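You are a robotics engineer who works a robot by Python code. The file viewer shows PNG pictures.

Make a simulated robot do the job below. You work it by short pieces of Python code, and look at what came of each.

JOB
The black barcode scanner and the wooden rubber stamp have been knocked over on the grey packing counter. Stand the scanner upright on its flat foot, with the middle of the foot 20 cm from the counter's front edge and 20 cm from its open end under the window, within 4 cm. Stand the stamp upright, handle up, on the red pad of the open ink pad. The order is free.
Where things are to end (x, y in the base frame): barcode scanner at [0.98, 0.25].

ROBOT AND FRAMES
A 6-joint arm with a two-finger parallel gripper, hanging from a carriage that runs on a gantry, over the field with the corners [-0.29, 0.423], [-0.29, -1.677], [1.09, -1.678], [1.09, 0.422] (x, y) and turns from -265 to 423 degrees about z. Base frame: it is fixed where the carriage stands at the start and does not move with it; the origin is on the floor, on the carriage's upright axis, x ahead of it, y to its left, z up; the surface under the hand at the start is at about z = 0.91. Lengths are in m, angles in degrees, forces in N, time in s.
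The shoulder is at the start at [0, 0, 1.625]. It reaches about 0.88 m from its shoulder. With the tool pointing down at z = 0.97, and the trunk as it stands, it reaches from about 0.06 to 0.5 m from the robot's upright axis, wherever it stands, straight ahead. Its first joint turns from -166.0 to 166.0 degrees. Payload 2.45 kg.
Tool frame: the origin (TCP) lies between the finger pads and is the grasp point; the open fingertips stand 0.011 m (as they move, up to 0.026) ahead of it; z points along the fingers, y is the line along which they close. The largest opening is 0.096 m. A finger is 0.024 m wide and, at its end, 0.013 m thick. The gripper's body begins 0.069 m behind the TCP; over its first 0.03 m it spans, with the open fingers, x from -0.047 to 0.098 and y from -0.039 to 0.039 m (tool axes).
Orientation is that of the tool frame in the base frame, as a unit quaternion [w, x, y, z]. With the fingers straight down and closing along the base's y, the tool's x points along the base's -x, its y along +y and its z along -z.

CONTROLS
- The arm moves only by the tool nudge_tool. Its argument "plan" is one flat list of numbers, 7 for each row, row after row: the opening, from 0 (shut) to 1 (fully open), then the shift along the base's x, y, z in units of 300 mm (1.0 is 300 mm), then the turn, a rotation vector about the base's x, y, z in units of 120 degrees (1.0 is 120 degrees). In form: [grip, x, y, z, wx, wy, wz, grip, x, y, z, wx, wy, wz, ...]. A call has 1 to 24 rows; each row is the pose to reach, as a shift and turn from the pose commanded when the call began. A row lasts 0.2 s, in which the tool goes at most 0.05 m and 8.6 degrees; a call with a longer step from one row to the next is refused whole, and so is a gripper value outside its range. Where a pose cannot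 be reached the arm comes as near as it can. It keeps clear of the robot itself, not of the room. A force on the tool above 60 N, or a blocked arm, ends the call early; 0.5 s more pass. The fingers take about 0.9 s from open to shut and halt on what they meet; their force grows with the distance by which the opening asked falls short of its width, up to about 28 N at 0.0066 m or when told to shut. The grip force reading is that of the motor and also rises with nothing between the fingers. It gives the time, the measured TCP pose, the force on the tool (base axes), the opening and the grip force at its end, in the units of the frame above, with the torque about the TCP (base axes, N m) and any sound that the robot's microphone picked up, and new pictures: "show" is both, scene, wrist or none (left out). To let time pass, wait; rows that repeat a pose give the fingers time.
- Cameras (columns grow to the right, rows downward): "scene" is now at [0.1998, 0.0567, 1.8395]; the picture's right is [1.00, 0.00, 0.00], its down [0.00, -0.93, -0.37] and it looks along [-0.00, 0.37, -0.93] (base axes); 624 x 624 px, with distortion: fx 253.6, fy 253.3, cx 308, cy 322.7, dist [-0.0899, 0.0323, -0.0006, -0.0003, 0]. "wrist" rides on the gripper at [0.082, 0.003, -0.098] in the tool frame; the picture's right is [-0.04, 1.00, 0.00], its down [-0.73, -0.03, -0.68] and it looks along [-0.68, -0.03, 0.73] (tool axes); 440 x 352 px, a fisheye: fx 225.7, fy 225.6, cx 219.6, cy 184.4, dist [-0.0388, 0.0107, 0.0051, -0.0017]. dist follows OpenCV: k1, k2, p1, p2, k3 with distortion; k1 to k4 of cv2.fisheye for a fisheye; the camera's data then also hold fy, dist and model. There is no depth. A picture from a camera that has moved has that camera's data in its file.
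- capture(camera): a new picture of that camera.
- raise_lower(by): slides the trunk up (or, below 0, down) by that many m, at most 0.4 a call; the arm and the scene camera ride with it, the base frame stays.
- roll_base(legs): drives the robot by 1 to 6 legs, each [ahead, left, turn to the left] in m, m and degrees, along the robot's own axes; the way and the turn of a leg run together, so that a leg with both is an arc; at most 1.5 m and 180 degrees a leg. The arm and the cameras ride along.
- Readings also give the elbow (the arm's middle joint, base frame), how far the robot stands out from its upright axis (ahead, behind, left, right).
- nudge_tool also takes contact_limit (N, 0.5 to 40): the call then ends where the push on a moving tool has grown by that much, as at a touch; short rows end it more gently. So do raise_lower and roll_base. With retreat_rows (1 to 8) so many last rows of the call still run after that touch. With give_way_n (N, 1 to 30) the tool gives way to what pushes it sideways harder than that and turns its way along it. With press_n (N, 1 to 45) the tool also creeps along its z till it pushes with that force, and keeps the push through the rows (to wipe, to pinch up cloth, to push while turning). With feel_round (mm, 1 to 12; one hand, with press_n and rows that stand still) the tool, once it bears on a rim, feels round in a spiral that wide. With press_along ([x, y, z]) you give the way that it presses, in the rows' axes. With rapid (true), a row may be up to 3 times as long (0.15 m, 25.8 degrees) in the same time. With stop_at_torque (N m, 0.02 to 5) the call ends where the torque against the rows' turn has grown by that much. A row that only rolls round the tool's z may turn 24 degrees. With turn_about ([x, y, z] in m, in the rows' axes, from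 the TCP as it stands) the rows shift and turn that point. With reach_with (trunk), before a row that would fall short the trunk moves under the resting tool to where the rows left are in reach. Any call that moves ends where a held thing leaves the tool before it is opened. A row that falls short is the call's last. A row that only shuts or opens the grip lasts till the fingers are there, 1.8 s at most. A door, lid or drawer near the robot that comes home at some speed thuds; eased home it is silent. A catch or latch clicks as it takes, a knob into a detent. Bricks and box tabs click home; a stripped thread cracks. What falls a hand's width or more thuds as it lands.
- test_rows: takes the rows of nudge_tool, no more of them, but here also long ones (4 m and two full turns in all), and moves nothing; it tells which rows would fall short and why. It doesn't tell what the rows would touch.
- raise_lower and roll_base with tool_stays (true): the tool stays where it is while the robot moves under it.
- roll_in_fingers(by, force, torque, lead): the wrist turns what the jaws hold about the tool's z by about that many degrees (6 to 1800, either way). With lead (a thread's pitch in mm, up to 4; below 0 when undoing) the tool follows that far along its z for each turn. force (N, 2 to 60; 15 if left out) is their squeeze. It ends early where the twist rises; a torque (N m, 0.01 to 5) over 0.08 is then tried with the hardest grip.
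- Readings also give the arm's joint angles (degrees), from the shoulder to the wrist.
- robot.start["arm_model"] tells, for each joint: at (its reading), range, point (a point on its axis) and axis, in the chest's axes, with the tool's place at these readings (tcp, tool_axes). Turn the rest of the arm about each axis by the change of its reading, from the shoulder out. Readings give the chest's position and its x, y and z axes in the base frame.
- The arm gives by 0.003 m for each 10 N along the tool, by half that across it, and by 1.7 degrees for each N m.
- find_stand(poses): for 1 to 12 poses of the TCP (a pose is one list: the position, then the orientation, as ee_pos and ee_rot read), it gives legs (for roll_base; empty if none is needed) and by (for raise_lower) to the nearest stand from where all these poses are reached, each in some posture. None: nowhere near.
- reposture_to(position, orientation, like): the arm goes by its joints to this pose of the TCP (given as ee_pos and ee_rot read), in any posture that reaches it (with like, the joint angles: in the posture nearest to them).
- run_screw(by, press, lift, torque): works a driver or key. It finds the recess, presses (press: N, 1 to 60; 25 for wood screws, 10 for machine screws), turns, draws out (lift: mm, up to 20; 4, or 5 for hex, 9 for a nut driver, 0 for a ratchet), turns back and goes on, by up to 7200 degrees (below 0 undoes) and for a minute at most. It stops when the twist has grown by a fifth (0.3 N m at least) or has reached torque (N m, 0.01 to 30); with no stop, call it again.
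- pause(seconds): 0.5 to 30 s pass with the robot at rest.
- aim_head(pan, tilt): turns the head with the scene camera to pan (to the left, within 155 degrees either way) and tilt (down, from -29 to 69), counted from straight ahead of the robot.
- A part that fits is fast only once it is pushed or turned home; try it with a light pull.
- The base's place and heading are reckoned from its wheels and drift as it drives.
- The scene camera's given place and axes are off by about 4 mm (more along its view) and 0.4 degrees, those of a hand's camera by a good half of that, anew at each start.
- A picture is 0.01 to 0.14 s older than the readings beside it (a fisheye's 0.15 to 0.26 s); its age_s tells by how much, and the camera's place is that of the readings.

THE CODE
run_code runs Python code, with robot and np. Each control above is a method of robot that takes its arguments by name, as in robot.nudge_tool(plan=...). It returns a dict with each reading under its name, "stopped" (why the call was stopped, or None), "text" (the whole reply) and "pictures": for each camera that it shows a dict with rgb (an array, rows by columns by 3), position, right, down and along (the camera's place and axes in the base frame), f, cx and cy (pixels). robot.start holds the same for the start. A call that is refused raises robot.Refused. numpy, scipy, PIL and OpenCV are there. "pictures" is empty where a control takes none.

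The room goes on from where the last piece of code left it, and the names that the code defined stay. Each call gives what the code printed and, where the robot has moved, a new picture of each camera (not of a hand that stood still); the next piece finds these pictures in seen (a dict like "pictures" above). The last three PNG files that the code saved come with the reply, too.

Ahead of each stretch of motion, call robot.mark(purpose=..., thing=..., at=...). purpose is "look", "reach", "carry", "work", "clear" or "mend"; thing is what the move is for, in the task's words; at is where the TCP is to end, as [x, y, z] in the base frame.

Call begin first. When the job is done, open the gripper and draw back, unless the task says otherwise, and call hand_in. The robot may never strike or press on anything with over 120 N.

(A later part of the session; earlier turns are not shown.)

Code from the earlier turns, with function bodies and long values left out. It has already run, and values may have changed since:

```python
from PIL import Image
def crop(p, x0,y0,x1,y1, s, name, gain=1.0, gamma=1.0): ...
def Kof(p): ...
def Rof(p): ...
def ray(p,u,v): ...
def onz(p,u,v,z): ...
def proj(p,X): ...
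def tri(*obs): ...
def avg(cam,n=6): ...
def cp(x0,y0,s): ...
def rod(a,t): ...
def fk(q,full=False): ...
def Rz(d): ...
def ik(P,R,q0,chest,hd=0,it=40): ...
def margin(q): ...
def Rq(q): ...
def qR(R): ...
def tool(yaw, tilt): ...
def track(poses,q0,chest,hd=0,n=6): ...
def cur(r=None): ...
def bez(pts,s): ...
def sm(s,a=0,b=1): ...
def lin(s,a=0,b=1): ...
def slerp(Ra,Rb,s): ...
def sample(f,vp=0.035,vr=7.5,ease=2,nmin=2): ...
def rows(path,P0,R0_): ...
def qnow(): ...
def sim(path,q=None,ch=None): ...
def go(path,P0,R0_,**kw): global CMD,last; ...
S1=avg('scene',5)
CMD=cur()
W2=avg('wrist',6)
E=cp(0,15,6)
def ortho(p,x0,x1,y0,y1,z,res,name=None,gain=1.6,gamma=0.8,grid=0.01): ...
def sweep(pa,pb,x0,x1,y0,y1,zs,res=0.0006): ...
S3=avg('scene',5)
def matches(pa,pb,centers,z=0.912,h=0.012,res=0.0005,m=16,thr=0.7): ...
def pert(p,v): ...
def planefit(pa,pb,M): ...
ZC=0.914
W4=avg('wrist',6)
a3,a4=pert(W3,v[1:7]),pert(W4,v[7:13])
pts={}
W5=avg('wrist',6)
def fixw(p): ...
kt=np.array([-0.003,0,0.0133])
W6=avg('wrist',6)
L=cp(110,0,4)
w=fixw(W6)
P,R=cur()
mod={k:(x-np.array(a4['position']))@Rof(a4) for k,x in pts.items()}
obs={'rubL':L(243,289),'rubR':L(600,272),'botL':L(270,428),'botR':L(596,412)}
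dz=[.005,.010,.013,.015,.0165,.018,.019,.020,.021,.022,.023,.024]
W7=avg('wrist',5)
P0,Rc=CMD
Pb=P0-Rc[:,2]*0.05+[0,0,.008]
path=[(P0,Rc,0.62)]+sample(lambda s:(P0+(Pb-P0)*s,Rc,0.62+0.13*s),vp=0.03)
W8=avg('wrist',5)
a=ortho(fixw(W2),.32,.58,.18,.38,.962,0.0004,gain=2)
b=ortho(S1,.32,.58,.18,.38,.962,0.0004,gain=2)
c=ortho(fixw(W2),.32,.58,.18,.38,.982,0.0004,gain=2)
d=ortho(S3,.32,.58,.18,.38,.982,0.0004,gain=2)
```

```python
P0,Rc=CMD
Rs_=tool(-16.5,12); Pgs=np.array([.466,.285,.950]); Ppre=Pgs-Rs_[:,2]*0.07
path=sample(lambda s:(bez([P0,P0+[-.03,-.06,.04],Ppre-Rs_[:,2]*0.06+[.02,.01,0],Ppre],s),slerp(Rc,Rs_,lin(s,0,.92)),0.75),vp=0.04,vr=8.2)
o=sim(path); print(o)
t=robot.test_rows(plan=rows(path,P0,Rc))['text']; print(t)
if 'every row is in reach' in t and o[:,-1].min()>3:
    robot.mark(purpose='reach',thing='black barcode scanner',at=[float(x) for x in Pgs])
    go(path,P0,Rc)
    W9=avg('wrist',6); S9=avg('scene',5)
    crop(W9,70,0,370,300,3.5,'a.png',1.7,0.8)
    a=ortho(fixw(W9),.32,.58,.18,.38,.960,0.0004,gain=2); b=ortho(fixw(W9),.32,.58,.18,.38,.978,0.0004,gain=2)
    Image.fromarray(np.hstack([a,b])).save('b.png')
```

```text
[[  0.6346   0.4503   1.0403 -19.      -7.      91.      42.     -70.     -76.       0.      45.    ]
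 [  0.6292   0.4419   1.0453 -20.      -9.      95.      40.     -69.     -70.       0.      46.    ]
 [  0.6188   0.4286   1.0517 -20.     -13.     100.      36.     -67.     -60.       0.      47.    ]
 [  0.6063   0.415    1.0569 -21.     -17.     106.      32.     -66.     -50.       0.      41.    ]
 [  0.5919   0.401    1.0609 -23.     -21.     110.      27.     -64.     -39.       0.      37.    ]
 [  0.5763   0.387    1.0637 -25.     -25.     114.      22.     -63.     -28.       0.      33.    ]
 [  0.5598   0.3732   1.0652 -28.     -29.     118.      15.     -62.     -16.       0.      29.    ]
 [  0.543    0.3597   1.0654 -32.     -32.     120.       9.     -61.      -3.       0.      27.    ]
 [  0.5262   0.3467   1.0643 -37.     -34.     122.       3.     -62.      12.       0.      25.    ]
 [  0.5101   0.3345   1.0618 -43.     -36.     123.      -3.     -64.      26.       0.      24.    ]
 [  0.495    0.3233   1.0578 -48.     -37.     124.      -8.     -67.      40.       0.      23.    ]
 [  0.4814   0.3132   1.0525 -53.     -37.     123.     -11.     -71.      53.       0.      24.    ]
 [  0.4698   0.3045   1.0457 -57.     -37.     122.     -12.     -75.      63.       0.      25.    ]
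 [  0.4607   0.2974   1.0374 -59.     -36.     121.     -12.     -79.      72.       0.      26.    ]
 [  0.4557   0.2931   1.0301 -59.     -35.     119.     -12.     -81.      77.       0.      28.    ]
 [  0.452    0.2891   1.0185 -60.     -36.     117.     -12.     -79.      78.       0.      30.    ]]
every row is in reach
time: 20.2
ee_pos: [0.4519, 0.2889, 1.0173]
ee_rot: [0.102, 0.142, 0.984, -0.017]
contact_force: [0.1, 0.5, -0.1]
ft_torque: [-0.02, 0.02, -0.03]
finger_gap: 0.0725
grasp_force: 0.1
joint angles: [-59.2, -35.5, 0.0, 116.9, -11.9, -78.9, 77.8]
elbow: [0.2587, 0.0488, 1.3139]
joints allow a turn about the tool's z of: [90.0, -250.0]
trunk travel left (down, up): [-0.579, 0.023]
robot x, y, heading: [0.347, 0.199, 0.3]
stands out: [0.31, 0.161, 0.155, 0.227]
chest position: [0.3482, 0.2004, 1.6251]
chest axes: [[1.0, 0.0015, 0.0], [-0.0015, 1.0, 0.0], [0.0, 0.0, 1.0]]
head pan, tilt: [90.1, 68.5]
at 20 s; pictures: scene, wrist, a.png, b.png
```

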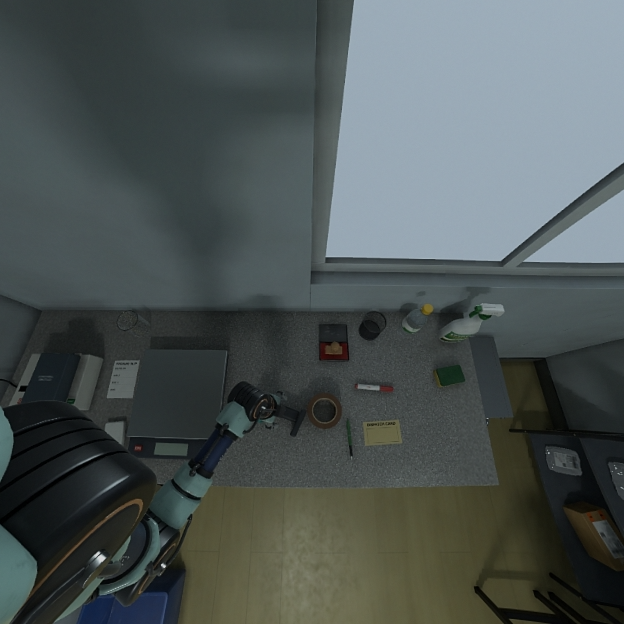

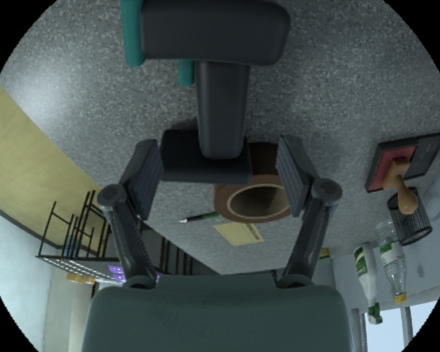

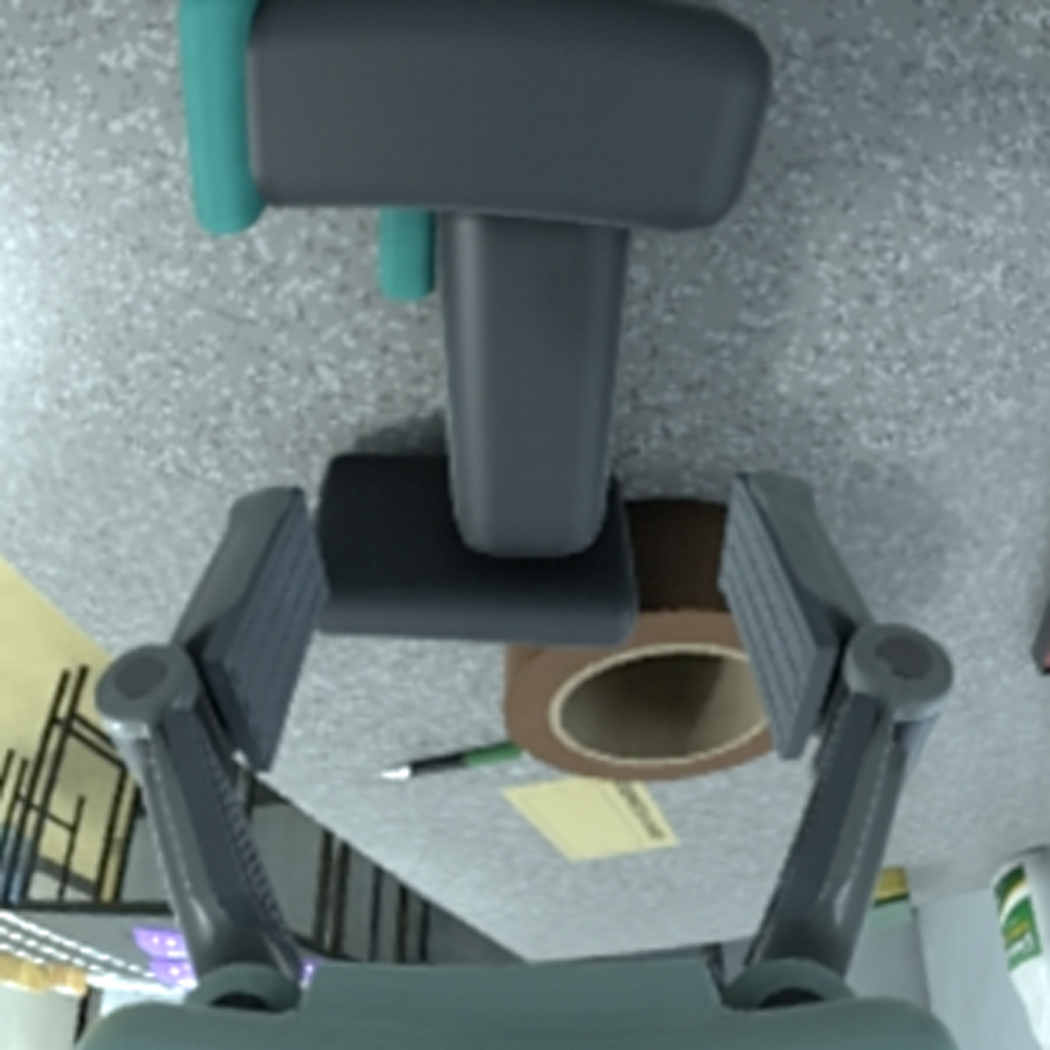

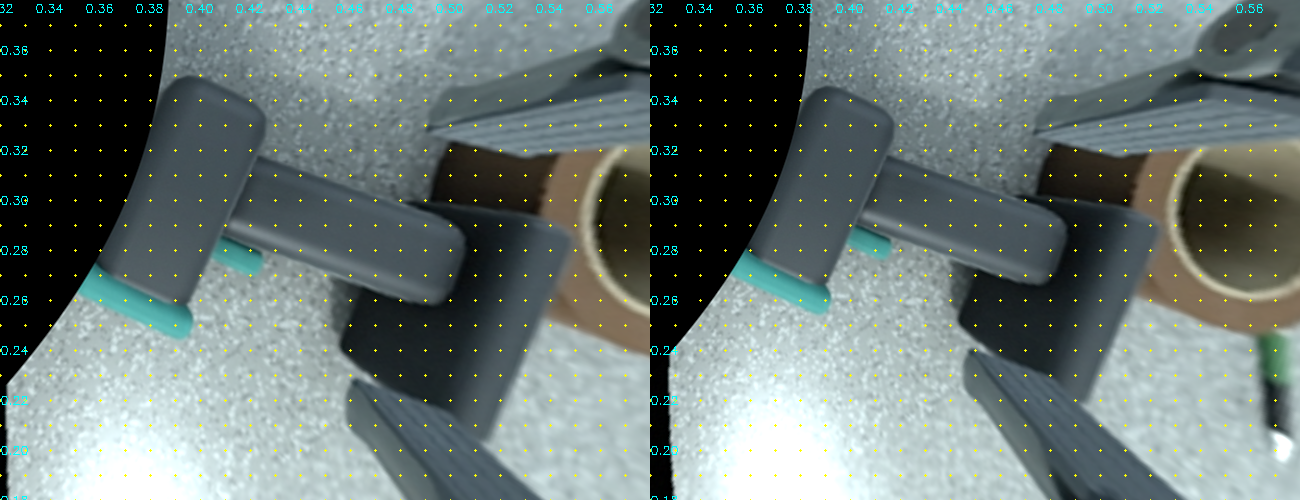

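```python
N=cp(70,0,3.5); w9=fixw(W9); w2=fixw(W2)
def ang(a,b): return np.degrees(np.arctan2(b[1]-a[1],b[0]-a[0]))
a,b=onz(w9,*N(439,230),.953),onz(w9,*N(450,480),.953); c,d=onz(w9,*N(629,240),.953),onz(w9,*N(610,480),.953)
print('front',a,b,ang(a,b),'back',c,d,ang(c,d),'width',(c-a)@Rz(ang(a,b))[:,1])
print('trigger end',onz(w9,*N(405,300),.953),tri((w9,*N(388,298)),(w2,*E(312,452))))
for z in [.972,.976,.98]:
    e,f=onz(w9,*N(325,631),z),onz(w9,*N(610,644),z); g,h=onz(w2,*E(52,812),z),onz(w2,*E(236,1018),z)
    n=Rz(-24)[:,0]
    print(z,'foot edge',e,f,ang(e,f),e@n,'| w2',g,h,ang(g,h),g@n)
e,f=onz(w9,*N(345,455),ZC+.002),onz(w9,*N(445,457),ZC+.002); print('foot low edge',e,f,ang(e,f),e@n)
e,f=onz(w9,*N(280,205),.973),onz(w9,*N(660,231),.973); print('head edge',e,f,ang(e,f),e@n)
print('foot corner',tri((w9,*N(630,640)),(w2,*E(250,1026))))
print('bezel',tri((w9,*N(207,230)),(w2,*E(240,258))))
print('handle end',tri((w9,*N(478,552)),(w2,*E(220,842))))
# vertical edges of the foot: plane normals
def pl(p,u1,u2):
    n=np.cross(ray(p,*u1)[1],ray(p,*u2)[1]); return n/np.linalg.norm(n)
n1=pl(w2,E(265,1025),E(415,985)); n2=pl(w9,N(621,490),N(637,595)); v=np.cross(n1,n2); print('foot side dir',v/np.linalg.norm(v))
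n1=pl(w2,E(335,475),E(220,800)); n1b=pl(w2,E(530,470),E(385,850)); n2=pl(w9,N(439,230),N(450,480)); n2b=pl(w9,N(629,240),N(610,480))
for x,y in [(n1,n2),(n1b,n2b)]:
    v=np.cross(x,y); print('handle dir',v/np.linalg.norm(v))
```

```text
front [0.4151 0.2835 0.953 ] [0.4779 0.2603 0.953 ] -20.320730770249366 back [0.4288 0.3172 0.953 ] [0.4904 0.2971 0.953 ] -18.08010068268544 width 0.036379608923187416
trigger end [0.4276 0.2709 0.953 ] (array([0.4267, 0.2674, 0.9499]), [0.0007, 0.0007])
0.972 foot edge [0.5004 0.2153 0.972 ] [0.531  0.2856 0.972 ] 66.515149550262 0.36960498948318726 | w2 [0.5022 0.2173 0.972 ] [0.5332 0.2867 0.972 ] 65.99839087442376 0.3704462751949214
0.976 foot edge [0.4959 0.2187 0.976 ] [0.5255 0.2867 0.976 ] 66.51514955026202 0.3640858575652788 | w2 [0.5014 0.2232 0.976 ] [0.5317 0.2911 0.976 ] 65.99839087442369 0.36730473372639516
0.98 foot edge [0.4914 0.222  0.98  ] [0.5199 0.2878 0.98  ] 66.515149550262 0.35856672564737024 | w2 [0.5006 0.229  0.98  ] [0.5301 0.2954 0.98  ] 65.99839087442378 0.36416319225786903
foot low edge [0.4875 0.2192 0.916 ] [0.4992 0.2473 0.916 ] 67.3659383014417 0.3561774968854048
head edge [0.3923 0.2662 0.973 ] [0.4189 0.3229 0.973 ] 64.88650216835329 0.250102355403366
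foot corner (array([0.5339, 0.2904, 0.9706]), [0.0007, 0.0007])
bezel (array([0.3902, 0.2522, 0.9718]), [0.0008, 0.0008])
handle end (array([0.5057, 0.2568, 0.9516]), [0.0003, 0.0003])
foot side dir [ 0.0093 -0.0229 -0.9997]
handle dir [ 0.9364 -0.3498 -0.0285]
handle dir [ 0.9511 -0.3087 -0.012 ]
at 20 s; pictures: none, as the robot has not moved
```

```python
P0,Rc=CMD
Rs_=tool(-19,16); Pgs=np.array([.4675,.2846,.9495])
path=sample(lambda s:(bez([P0,Pgs-Rs_[:,2]*0.04,Pgs],s),slerp(Rc,Rs_,lin(s,0,.7)),0.75-0.1*s),vp=0.025)
robot.mark(purpose='reach',thing='black barcode scanner',at=[float(x) for x in Pgs])
go(path,P0,Rc)
W10=avg('wrist',6)
crop(W10,70,0,370,300,3.5,'a.png',1.7,0.8)
```

```text
time: 21.6
ee_pos: [0.4672, 0.2839, 0.948]
ee_rot: [0.136, 0.162, 0.977, -0.023]
contact_force: [-0.6, 0.2, -0.2]
ft_torque: [0.0, -0.01, 0.02]
finger_gap: 0.0625
grasp_force: 0.0
joint angles: [-59.0, -30.8, 0.0, 100.3, -16.9, -67.1, 84.2]
elbow: [0.2684, 0.0701, 1.2996]
joints allow a turn about the tool's z of: [80.0, -250.0]
trunk travel left (down, up): [-0.579, 0.023]
robot x, y, heading: [0.347, 0.199, 0.3]
stands out: [0.31, 0.148, 0.157, 0.206]
chest position: [0.3482, 0.2004, 1.6251]
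chest axes: [[1.0, 0.0015, 0.0], [-0.0015, 1.0, 0.0], [0.0, 0.0, 1.0]]
head pan, tilt: [90.1, 68.5]
at 22 s; pictures: scene, wrist, a.png
```

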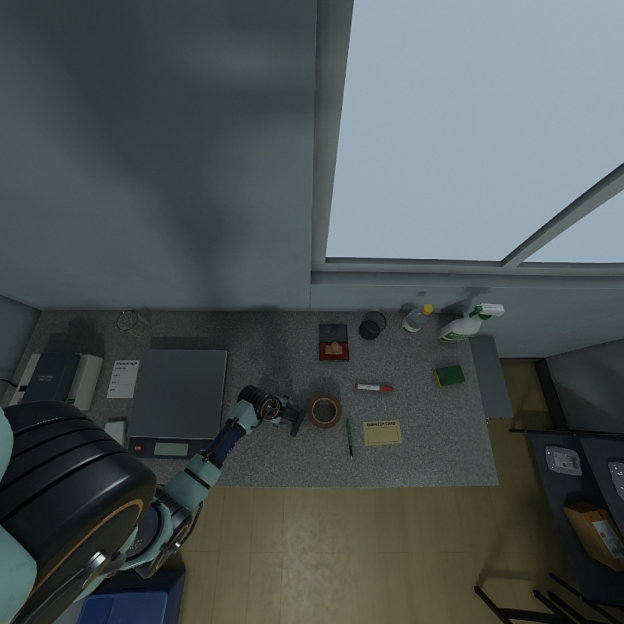

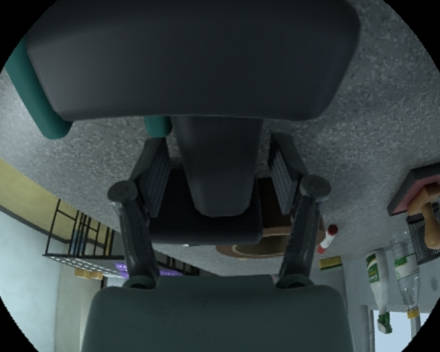

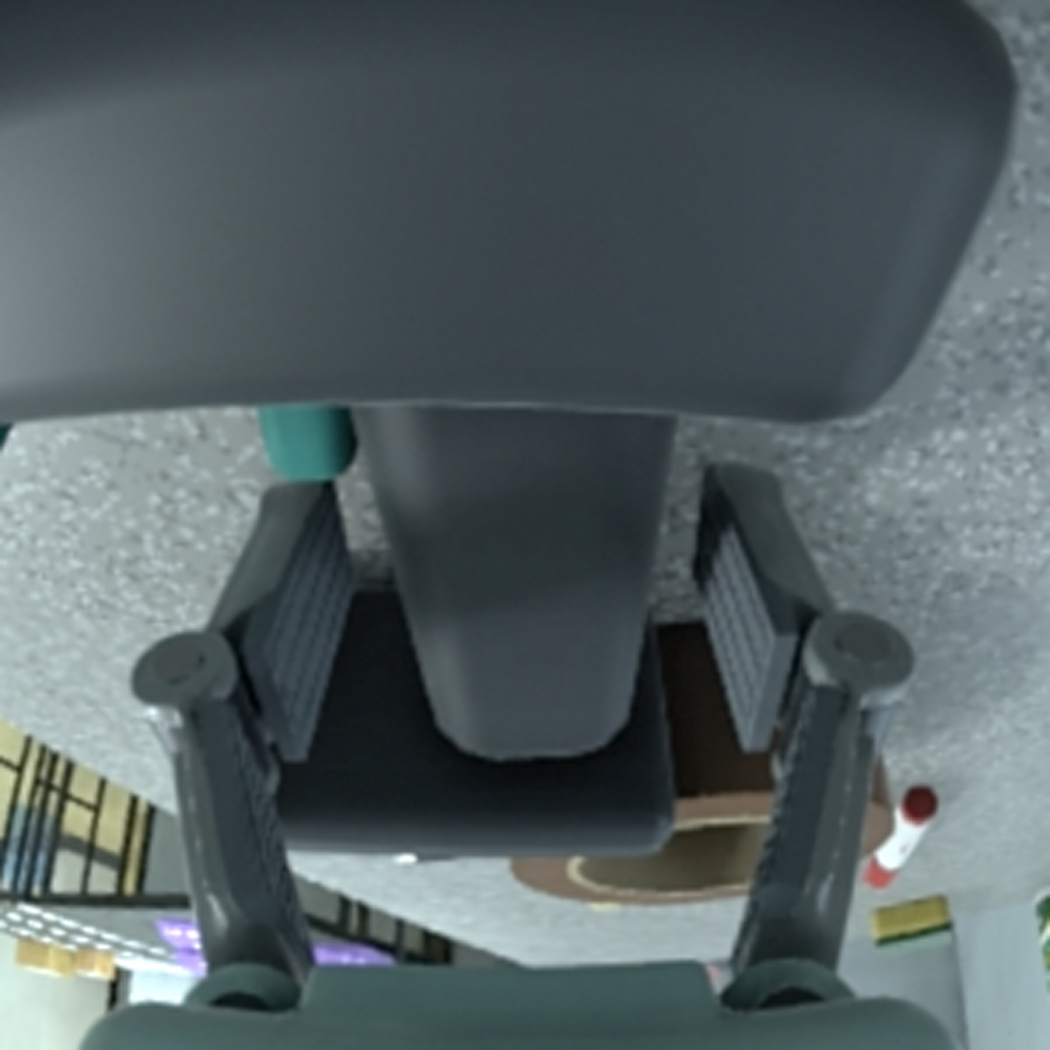

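```python
P,R=cur(); w10=fixw(W10)
X,e=tri((w9,*N(405,300)),(w10,*N(312,479))); tt=R.T@(X-P); print('trigger end in tool',tt,e)
if tt[0]>0.022:
    P0,Rc=CMD
    go([(P0,Rc,0.0)],P0,Rc)
    W11=avg('wrist',6)
    crop(W11,70,0,370,300,3.5,'a.png',2.0,0.7)
res=[]
for bx in [.65,.7,.75,.8,.85,.9]:
  for by in [-.1,-.05,0,.05,.1,.15,.2]:
    for ph in [60,75,90,105,120]:
      ch=np.array([bx,by,1.625]); Rp=tool(ph-180,-74); d=Rz(ph)[:,0]
      q,e=ik([.98,.25,.965],Rp,[-20,0,60,90,-70,50],ch)
      if e<1e-3 and margin(q).min()>22:
          res.append([bx,by,ph,*q.round(0),.98-bx+.348,.25-by+.2])
print(np.array(res))
```

```text
trigger end in tool [ 0.0298 -0.0258 -0.01  ] [0.0002, 0.0002]
time: 22.3
ee_pos: [0.4672, 0.284, 0.9481]
ee_rot: [0.136, 0.162, 0.977, -0.023]
contact_force: [0.0, -0.5, 0.8]
mean force: [-0.02, -0.19, 0.32]
ft_torque: [0.01, 0.02, 0.01]
finger_gap: 0.0401
grasp_force: 27.5
joint angles: [-59.0, -30.8, 0.0, 100.3, -16.9, -67.1, 84.2]
elbow: [0.2684, 0.0701, 1.2996]
joints allow a turn about the tool's z of: [80.0, -250.0]
trunk travel left (down, up): [-0.579, 0.023]
robot x, y, heading: [0.347, 0.199, 0.3]
stands out: [0.31, 0.148, 0.157, 0.206]
chest position: [0.3482, 0.2004, 1.6251]
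chest axes: [[1.0, 0.0015, 0.0], [-0.0015, 1.0, 0.0], [0.0, 0.0, 1.0]]
head pan, tilt: [90.1, 68.5]
[[  0.65   -0.05   60.    -27.      7.     35.    129.    -42.     32.      0.678   0.5  ]
 [  0.65    0.     60.    -16.      3.     41.    116.    -47.     40.      0.678   0.45 ]
 [  0.65    0.05   60.     -4.      1.     43.    104.    -55.     44.      0.678   0.4  ]
 [  0.65    0.1    60.      9.      1.     42.     94.    -64.     46.      0.678   0.35 ]
 [  0.65    0.15   60.     21.      4.     39.     86.    -72.     45.      0.678   0.3  ]
 [  0.65    0.2    60.     31.      9.     31.     79.    -79.     41.      0.678   0.25 ]
 [  0.7    -0.1    75.    -33.     11.     28.    120.    -48.     35.      0.628   0.55 ]
 [  0.7    -0.05   60.    -34.     -2.     46.    135.    -37.     31.      0.628   0.5  ]
 [  0.7    -0.05   75.    -23.      5.     37.    108.    -53.     42.      0.628   0.5  ]
 [  0.7     0.     60.    -21.     -6.     50.    119.    -44.     39.      0.628   0.45 ]
 [  0.7     0.     75.    -11.      2.     42.     98.    -61.     45.      0.628   0.45 ]
 [  0.7     0.05   60.     -5.     -8.     52.    105.    -54.     45.      0.628   0.4  ]
 [  0.7     0.05   75.      1.      1.     43.     88.    -69.     46.      0.628   0.4  ]
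 [  0.7     0.1    60.     11.     -7.     52.     92.    -66.     46.      0.628   0.35 ]
 [  0.7     0.1    75.     14.      2.     41.     80.    -78.     44.      0.628   0.35 ]
 [  0.7     0.15   60.     26.     -5.     49.     81.    -76.     46.      0.628   0.3  ]
 [  0.7     0.15   75.     25.      6.     36.     72.    -85.     41.      0.628   0.3  ]
 [  0.7     0.2    60.     38.     -0.     44.     73.    -84.     44.      0.628   0.25 ]
 [  0.7     0.2    75.     35.     13.     25.     65.    -89.     35.      0.628   0.25 ]
 [  0.75   -0.1    75.    -39.      1.     42.    124.    -42.     36.      0.578   0.55 ]
 [  0.75   -0.1    90.    -31.     11.     28.    104.    -58.     40.      0.578   0.55 ]
 [  0.75   -0.05   75.    -28.     -4.     48.    112.    -49.     42.      0.578   0.5  ]
 [  0.75   -0.05   90.    -21.      5.     37.     94.    -64.     44.      0.578   0.5  ]
 [  0.75    0.     60.    -28.    -13.     56.    128.    -41.     34.      0.578   0.45 ]
 [  0.75    0.     75.    -14.     -7.     51.    100.    -58.     46.      0.578   0.45 ]
 [  0.75    0.     90.     -9.      3.     41.     85.    -72.     45.      0.578   0.45 ]
 [  0.75    0.05   60.     -7.    -15.     58.    107.    -53.     43.      0.578   0.4  ]
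 [  0.75    0.05   75.      2.     -8.     52.     88.    -70.     46.      0.578   0.4  ]
 [  0.75    0.05   90.      3.      2.     41.     77.    -81.     44.      0.578   0.4  ]
 [  0.75    0.1    60.     16.    -14.     57.     89.    -69.     45.      0.578   0.35 ]
 [  0.75    0.1    75.     18.     -6.     51.     77.    -80.     45.      0.578   0.35 ]
 [  0.75    0.1    90.     15.      4.     39.     68.    -88.     41.      0.578   0.35 ]
 [  0.75    0.15   60.     34.    -11.     55.     76.    -81.     44.      0.578   0.3  ]
 [  0.75    0.15   75.     31.     -3.     47.     67.    -89.     42.      0.578   0.3  ]
 [  0.75    0.2    60.     47.     -6.     51.     66.    -90.     42.      0.578   0.25 ]
 [  0.8    -0.1    75.    -49.     -5.     49.    135.    -37.     31.      0.528   0.55 ]
 [  0.8    -0.1    90.    -37.      1.     42.    107.    -53.     43.      0.528   0.55 ]
 [  0.8    -0.05   75.    -37.    -10.     54.    121.    -44.     38.      0.528   0.5  ]
 [  0.8    -0.05   90.    -26.     -4.     48.     97.    -61.     46.      0.528   0.5  ]
 [  0.8    -0.05  105.    -22.      7.     34.     84.    -74.     43.      0.528   0.5  ]
 [  0.8     0.     75.    -19.    -14.     57.    105.    -55.     44.      0.528   0.45 ]
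 [  0.8     0.     90.    -12.     -6.     51.     87.    -71.     46.      0.528   0.45 ]
 [  0.8     0.    105.    -11.      4.     39.     76.    -81.     43.      0.528   0.45 ]
 [  0.8     0.05   60.    -12.    -21.     61.    113.    -51.     38.      0.528   0.4  ]
 [  0.8     0.05   75.      3.    -15.     58.     88.    -70.     45.      0.528   0.4  ]
 [  0.8     0.05   90.      4.     -7.     51.     76.    -81.     45.      0.528   0.4  ]
 [  0.8     0.05  105.      1.      3.     40.     67.    -89.     41.      0.528   0.4  ]
 [  0.8     0.1    60.     25.    -20.     61.     83.    -75.     42.      0.528   0.35 ]
 [  0.8     0.1    75.     24.    -13.     57.     72.    -84.     43.      0.528   0.35 ]
 [  0.8     0.1    90.     19.     -5.     49.     65.    -91.     41.      0.528   0.35 ]
 [  0.8     0.15   60.     49.    -17.     59.     65.    -90.     40.      0.528   0.3  ]
 [  0.85   -0.1    90.    -46.     -5.     50.    115.    -47.     41.      0.478   0.55 ]
 [  0.85   -0.1   105.    -38.      3.     40.     96.    -63.     45.      0.478   0.55 ]
 [  0.85   -0.05   75.    -51.    -15.     58.    140.    -37.     27.      0.478   0.5  ]
 [  0.85   -0.05   90.    -34.    -10.     54.    104.    -55.     45.      0.478   0.5  ]
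 [  0.85   -0.05  105.    -27.     -2.     46.     87.    -70.     46.      0.478   0.5  ]
 [  0.85   -0.05  120.    -26.     10.     30.     77.    -80.     41.      0.478   0.5  ]
 [  0.85    0.     75.    -30.    -20.     61.    117.    -49.     38.      0.478   0.45 ]
 [  0.85    0.     90.    -16.    -13.     57.     90.    -68.     46.      0.478   0.45 ]
 [  0.85    0.    105.    -13.     -5.     49.     78.    -80.     45.      0.478   0.45 ]
 [  0.85    0.    120.    -15.      5.     37.     69.    -88.     41.      0.478   0.45 ]
 [  0.85    0.05   60.    -33.    -26.     63.    140.    -43.     23.      0.478   0.4  ]
 [  0.85    0.05   75.      4.    -21.     61.     87.    -71.     42.      0.478   0.4  ]
 [  0.85    0.05   90.      6.    -14.     57.     75.    -82.     43.      0.478   0.4  ]
 [  0.85    0.05  105.      2.     -6.     50.     67.    -90.     42.      0.478   0.4  ]
 [  0.85    0.1    60.     56.    -25.     63.     60.    -92.     34.      0.478   0.35 ]
 [  0.85    0.1    75.     37.    -19.     60.     63.    -92.     38.      0.478   0.35 ]
 [  0.9    -0.1    90.    -60.    -10.     54.    130.    -39.     34.      0.428   0.55 ]
 [  0.9    -0.1   105.    -47.     -4.     48.    102.    -57.     45.      0.428   0.55 ]
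 [  0.9    -0.1   120.    -42.      6.     36.     88.    -70.     44.      0.428   0.55 ]
 [  0.9    -0.05   90.    -47.    -16.     58.    117.    -47.     39.      0.428   0.5  ]
 [  0.9    -0.05  105.    -35.     -9.     53.     93.    -65.     46.      0.428   0.5  ]
 [  0.9    -0.05  120.    -32.     -0.     44.     80.    -77.     45.      0.428   0.5  ]
 [  0.9     0.     90.    -25.    -20.     61.     98.    -62.     43.      0.428   0.45 ]
 [  0.9     0.    105.    -18.    -12.     56.     81.    -76.     45.      0.428   0.45 ]
 [  0.9     0.    120.    -19.     -4.     48.     71.    -86.     43.      0.428   0.45 ]
 [  0.9     0.05   75.     13.    -27.     63.     82.    -76.     38.      0.428   0.4  ]
 [  0.9     0.05   90.      9.    -20.     61.     73.    -84.     40.      0.428   0.4  ]
 [  0.9     0.05  105.      2.    -13.     57.     66.    -90.     41.      0.428   0.4  ]]
at 22 s; pictures: scene, wrist, a.png
```

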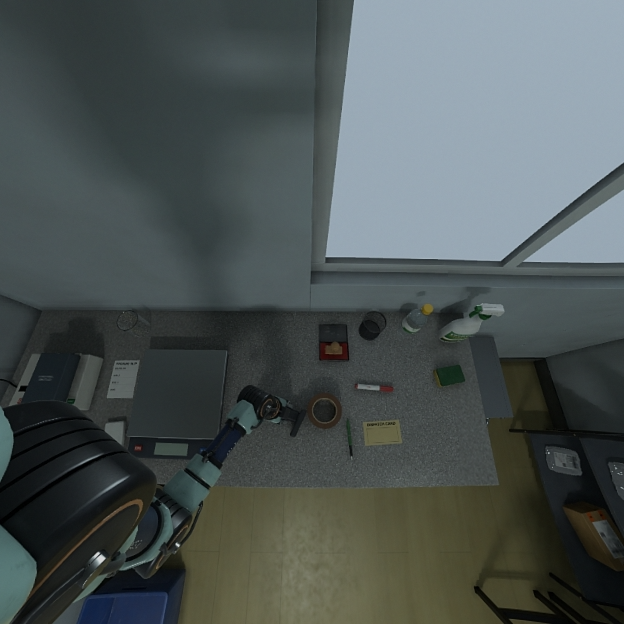

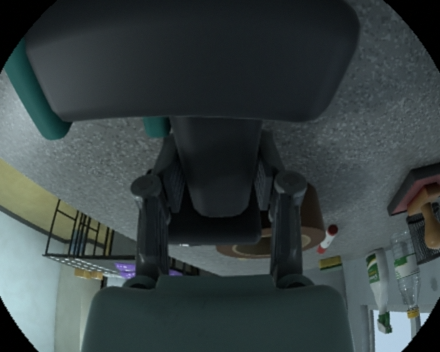

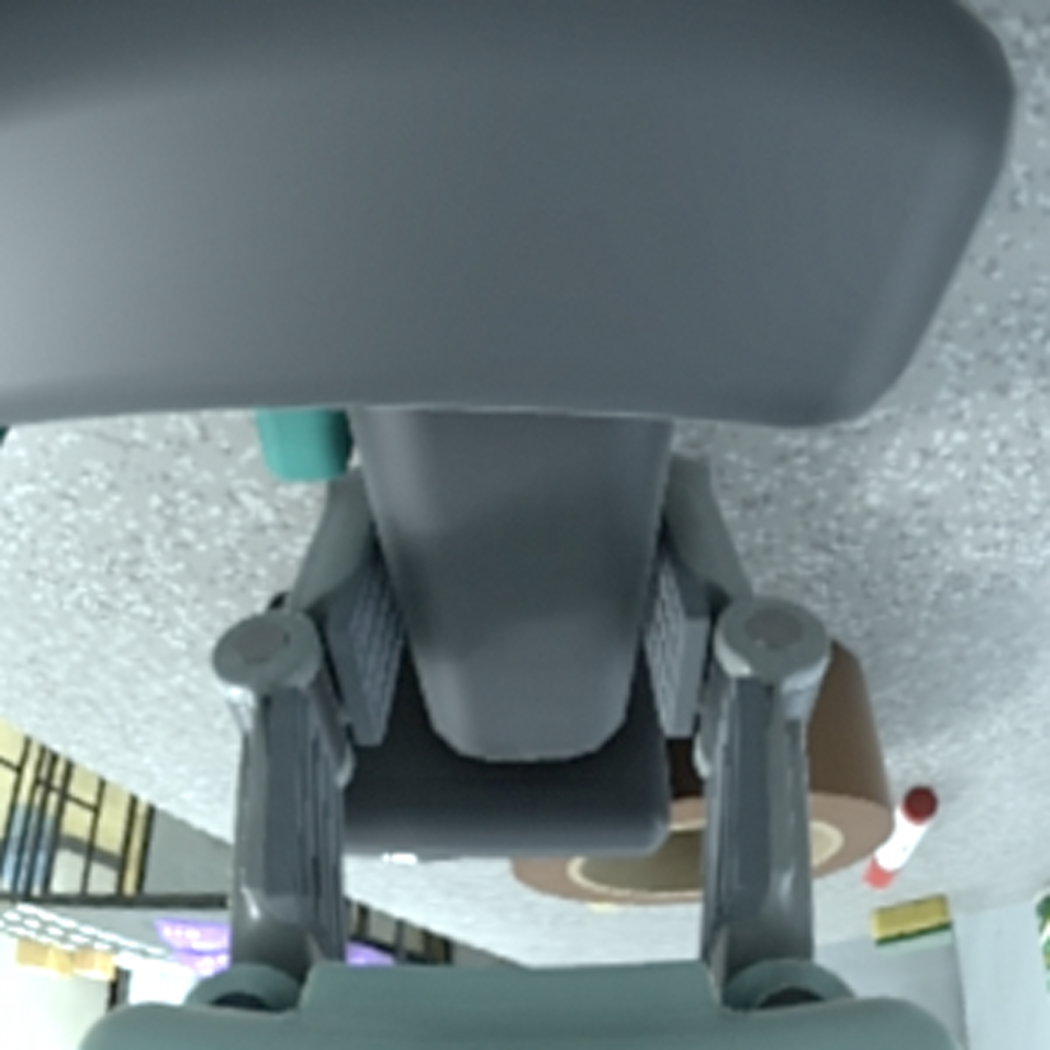

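```python
P,R=cur()
up=np.array([-np.cos(np.radians(23.7)),np.sin(np.radians(23.7)),0.012]);up/=np.linalg.norm(up)
bk=Rz(-23.7)[:,1]; Ro=np.stack([bk,np.cross(up,bk),up],1)   # scanner axes: back, side, up
foot=np.array([.5174,.2501,.944])
Rto=R.T@Ro; ft=R.T@(foot-P); print('foot in tool',ft, 'in scanner axes',Ro.T@(foot-P))
Rpl=Rto.T; Ppl=np.array([.98,.25,ZC])-Rpl@ft; print(Ppl,Rpl)
P0,Rc=CMD
Pl=np.array([.525,.385,1.065])
path=sample(lambda s:(bez([P0,P0+[-.015,.008,.10],Pl+[-.035,-.05,.005],Pl],s),slerp(Rc,Rpl,0.5*sm(s,.08,1.)+0.5*lin(s,.12,1)),0.0),vp=0.03,vr=7.8)
print(sim(path))
cor=np.array([[x,y,z] for x in (-.046,.046) for y in (-.033,.033) for z in (0,.165)])
for Pq,Rr,g in path:
    c=Pq+(Rr@(ft[:,None]+Rto@cor.T)).T
    print('low',c[:,2].min().round(3),'tape',np.maximum(np.hypot(c[:,0]-.597,c[:,1]-.29)-.055,c[:,2]-.965).min().round(3),'max y',c[:,1].max().round(3))
print(robot.test_rows(plan=rows(path,P0,Rc))['text'])
```

```text
foot in tool [-0.0551 -0.0159  0.0199] in scanner axes [-0.0109  0.0034 -0.0596]
[0.9909 0.2466 0.9736] [[-0.0818  0.9964  0.0223]
 [ 0.2847  0.0019  0.9586]
 [ 0.9551  0.0848 -0.2839]]
[[  0.4662   0.2855   0.9592 -60.     -32.     103.     -17.     -69.      85.       0.      34.    ]
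 [  0.4644   0.2883   0.9786 -61.     -33.     107.     -16.     -73.      85.       0.      33.    ]
 [  0.4643   0.2931   0.9997 -53.     -35.     113.     -10.     -73.      79.       0.      31.    ]
 [  0.4657   0.2979   1.0137 -43.     -35.     117.      -3.     -73.      71.       0.      30.    ]
 [  0.4678   0.3028   1.0244 -33.     -36.     118.       5.     -74.      64.       0.      29.    ]
 [  0.4705   0.3078   1.033  -24.     -35.     119.      13.     -77.      58.       0.      28.    ]
 [  0.4736   0.313    1.0401 -16.     -34.     119.      20.     -80.      53.       0.      28.    ]
 [  0.4771   0.3184   1.046   -9.     -33.     118.      26.     -84.      50.       0.      29.    ]
 [  0.4809   0.3241   1.051   -3.     -31.     116.      32.     -88.      49.       0.      27.    ]
 [  0.4852   0.3301   1.0552   2.     -30.     113.      38.     -91.      49.       0.      24.    ]
 [  0.4898   0.3366   1.0586   6.     -28.     110.      43.     -93.      50.       0.      22.    ]
 [  0.4949   0.3436   1.0614   9.     -27.     106.      48.     -95.      52.       0.      20.    ]
 [  0.5006   0.3513   1.0636  11.     -25.     102.      53.     -96.      54.       0.      19.    ]
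 [  0.507    0.36     1.065   12.     -24.      98.      59.     -95.      56.       0.      20.    ]
 [  0.5146   0.3705   1.0657  12.     -22.      93.      65.     -94.      58.       0.      21.    ]
 [  0.521    0.3794   1.0655  10.     -21.      89.      69.     -92.      60.       0.      23.    ]
 [  0.525    0.385    1.065    9.     -21.      87.      72.     -91.      61.       0.      24.    ]]
low 0.922 tape 0.007 max y 0.36
low 0.941 tape 0.009 max y 0.363
low 0.954 tape 0.012 max y 0.376
low 0.96 tape 0.014 max y 0.387
low 0.963 tape 0.015 max y 0.397
low 0.965 tape 0.018 max y 0.405
low 0.967 tape 0.022 max y 0.412
low 0.969 tape 0.026 max y 0.417
low 0.971 tape 0.029 max y 0.42
low 0.974 tape 0.031 max y 0.422
low 0.978 tape 0.035 max y 0.423
low 0.982 tape 0.041 max y 0.422
low 0.987 tape 0.048 max y 0.421
low 0.993 tape 0.052 max y 0.42
low 0.999 tape 0.047 max y 0.419
low 1.003 tape 0.043 max y 0.42
low 1.005 tape 0.04 max y 0.421
every row is in reach
at 22 s; pictures: scene, wrist
```

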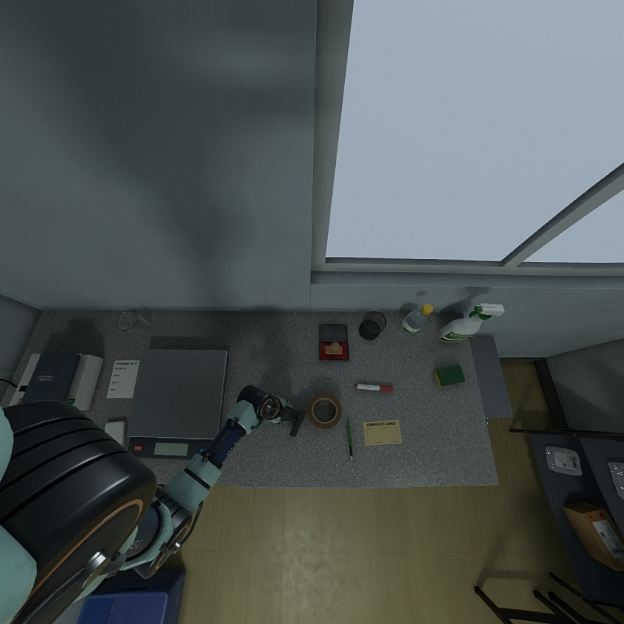

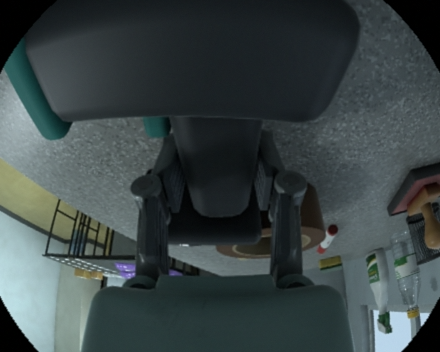

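```python
path=sample(lambda s:(bez([P0,P0+[-.022,.02,.10],Pl+[-.035,-.025,.005],Pl],s),slerp(Rc,Rpl,0.5*sm(s,.08,1.)+0.5*lin(s,.12,1)),0.0),vp=0.03,vr=7.8)
assert sim(path)[:,-1].min()>10
robot.mark(purpose='carry',thing='black barcode scanner',at=[float(x) for x in Ppl])
go(path,P0,Rc)
W12=avg('wrist',6); S12=avg('scene',5)
crop(W12,70,0,370,300,3.5,'a.png',2.0,0.7)
crop(S12,220,310,400,490,5.5,'b.png',1.7,0.8)
```

```text
time: 26.1
ee_pos: [0.5251, 0.3852, 1.0633]
ee_rot: [-0.401, 0.547, 0.585, 0.444]
contact_force: [0.1, 0.0, -2.2]
ft_torque: [-0.04, -0.01, 0.01]
finger_gap: 0.0401
grasp_force: 28.1
joint angles: [9.3, -20.5, 0.0, 87.2, 71.7, -90.6, 60.6]
elbow: [0.2605, 0.2174, 1.2809]
joints allow a turn about the tool's z of: [110.0, -230.0]
trunk travel left (down, up): [-0.579, 0.023]
robot x, y, heading: [0.347, 0.199, 0.3]
stands out: [0.31, 0.159, 0.212, 0.094]
chest position: [0.3482, 0.2004, 1.6251]
chest axes: [[1.0, 0.0015, 0.0], [-0.0015, 1.0, 0.0], [0.0, 0.0, 1.0]]
head pan, tilt: [90.1, 68.5]
at 26 s; pictures: scene, wrist, a.png, b.png
```

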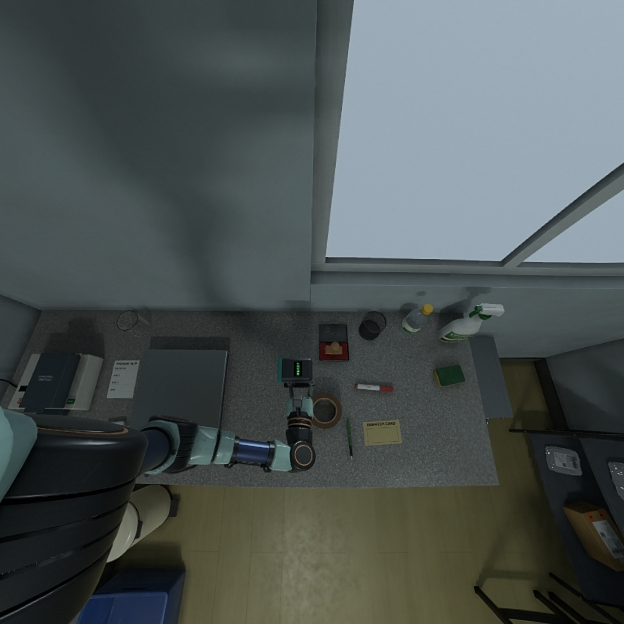

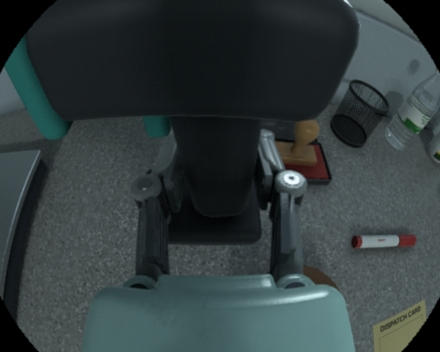

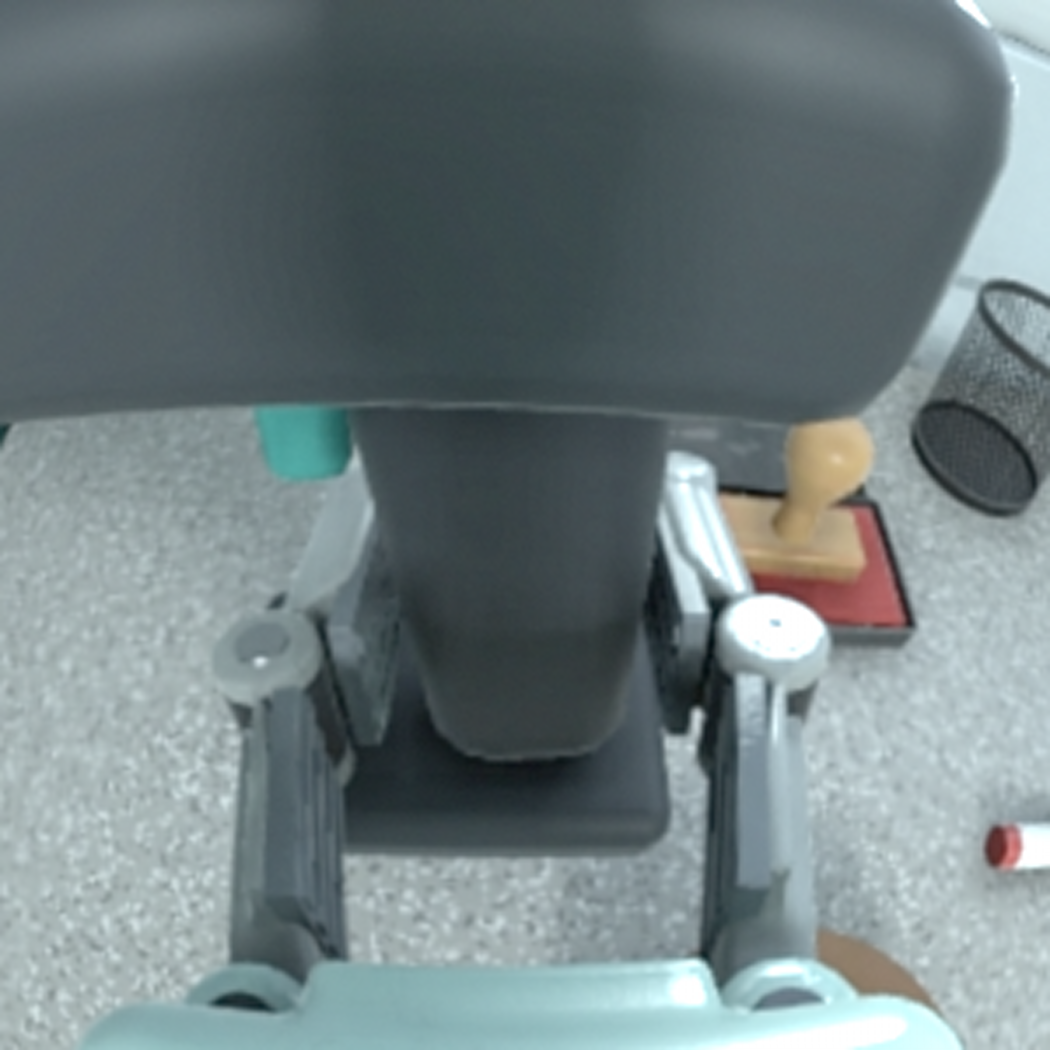

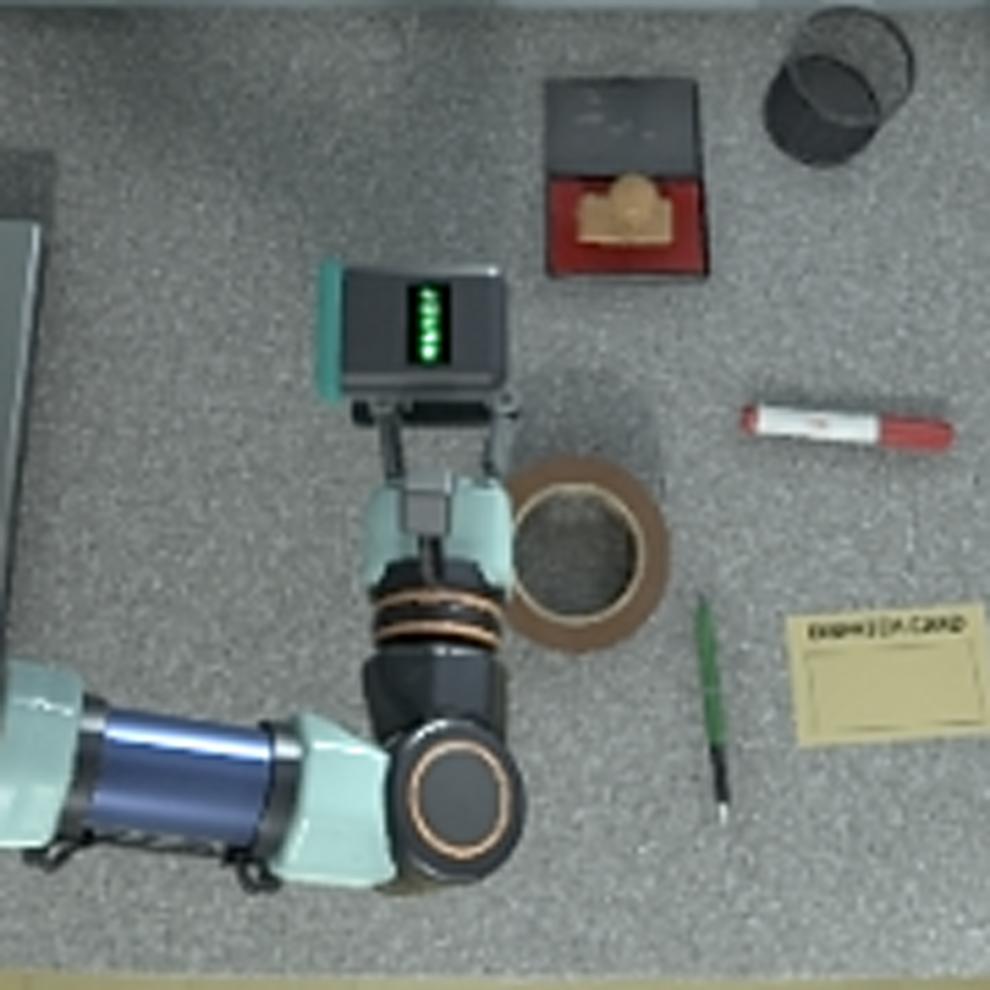

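```python
P,R=cur(); d=Ppl-P
last=robot.roll_base(legs=[[float(d[0]),float(d[1]),0]]); print(last['text']); CMD=cur()
W13=avg('wrist',6); S13=avg('scene',6)
crop(W13,0,0,440,352,2.5,'a.png',1.8,0.7)
ortho(S13,.66,1.26,-.02,.52,ZC,0.0006,'b.png',grid=0.025)
print({k:v for k,v in S13.items() if k!='rgb'})
```

```text
time: 28.8
ee_pos: [0.994, 0.2483, 1.0645]
ee_rot: [-0.401, 0.546, 0.586, 0.444]
contact_force: [0.2, 0.1, -1.5]
ft_torque: [-0.01, -0.02, 0.01]
finger_gap: 0.0401
grasp_force: 27.6
joint angles: [9.3, -20.4, 0.0, 87.2, 71.7, -90.6, 60.6]
elbow: [0.7291, 0.0754, 1.2815]
trunk travel left (down, up): [-0.579, 0.023]
robot x, y, heading: [0.8154, 0.0651, 0.5]
stands out: [0.31, 0.158, 0.212, 0.094]
chest position: [0.817, 0.0641, 1.6256]
chest axes: [[1.0, 0.0077, 0.0005], [-0.0077, 1.0, -0.0003], [-0.0005, 0.0003, 1.0]]
head pan, tilt: [90.1, 68.5]
{'position': array([1.0163, 0.1219, 1.8396]), 'right': array([1.    , 0.0098, 0.0005]), 'down': array([ 0.0093, -0.9304, -0.3665]), 'along': array([-0.0032,  0.3665, -0.9304]), 'f': 253.6, 'cx': 308.0, 'cy': 322.7, 'fy': 253.3, 'dist': array([-0.0899,  0.0323, -0.0006, -0.0003,  0.    ]), 'model': 'radial', 'age_s': 0.037}
at 29 s; pictures: scene, wrist, a.png, b.png
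```

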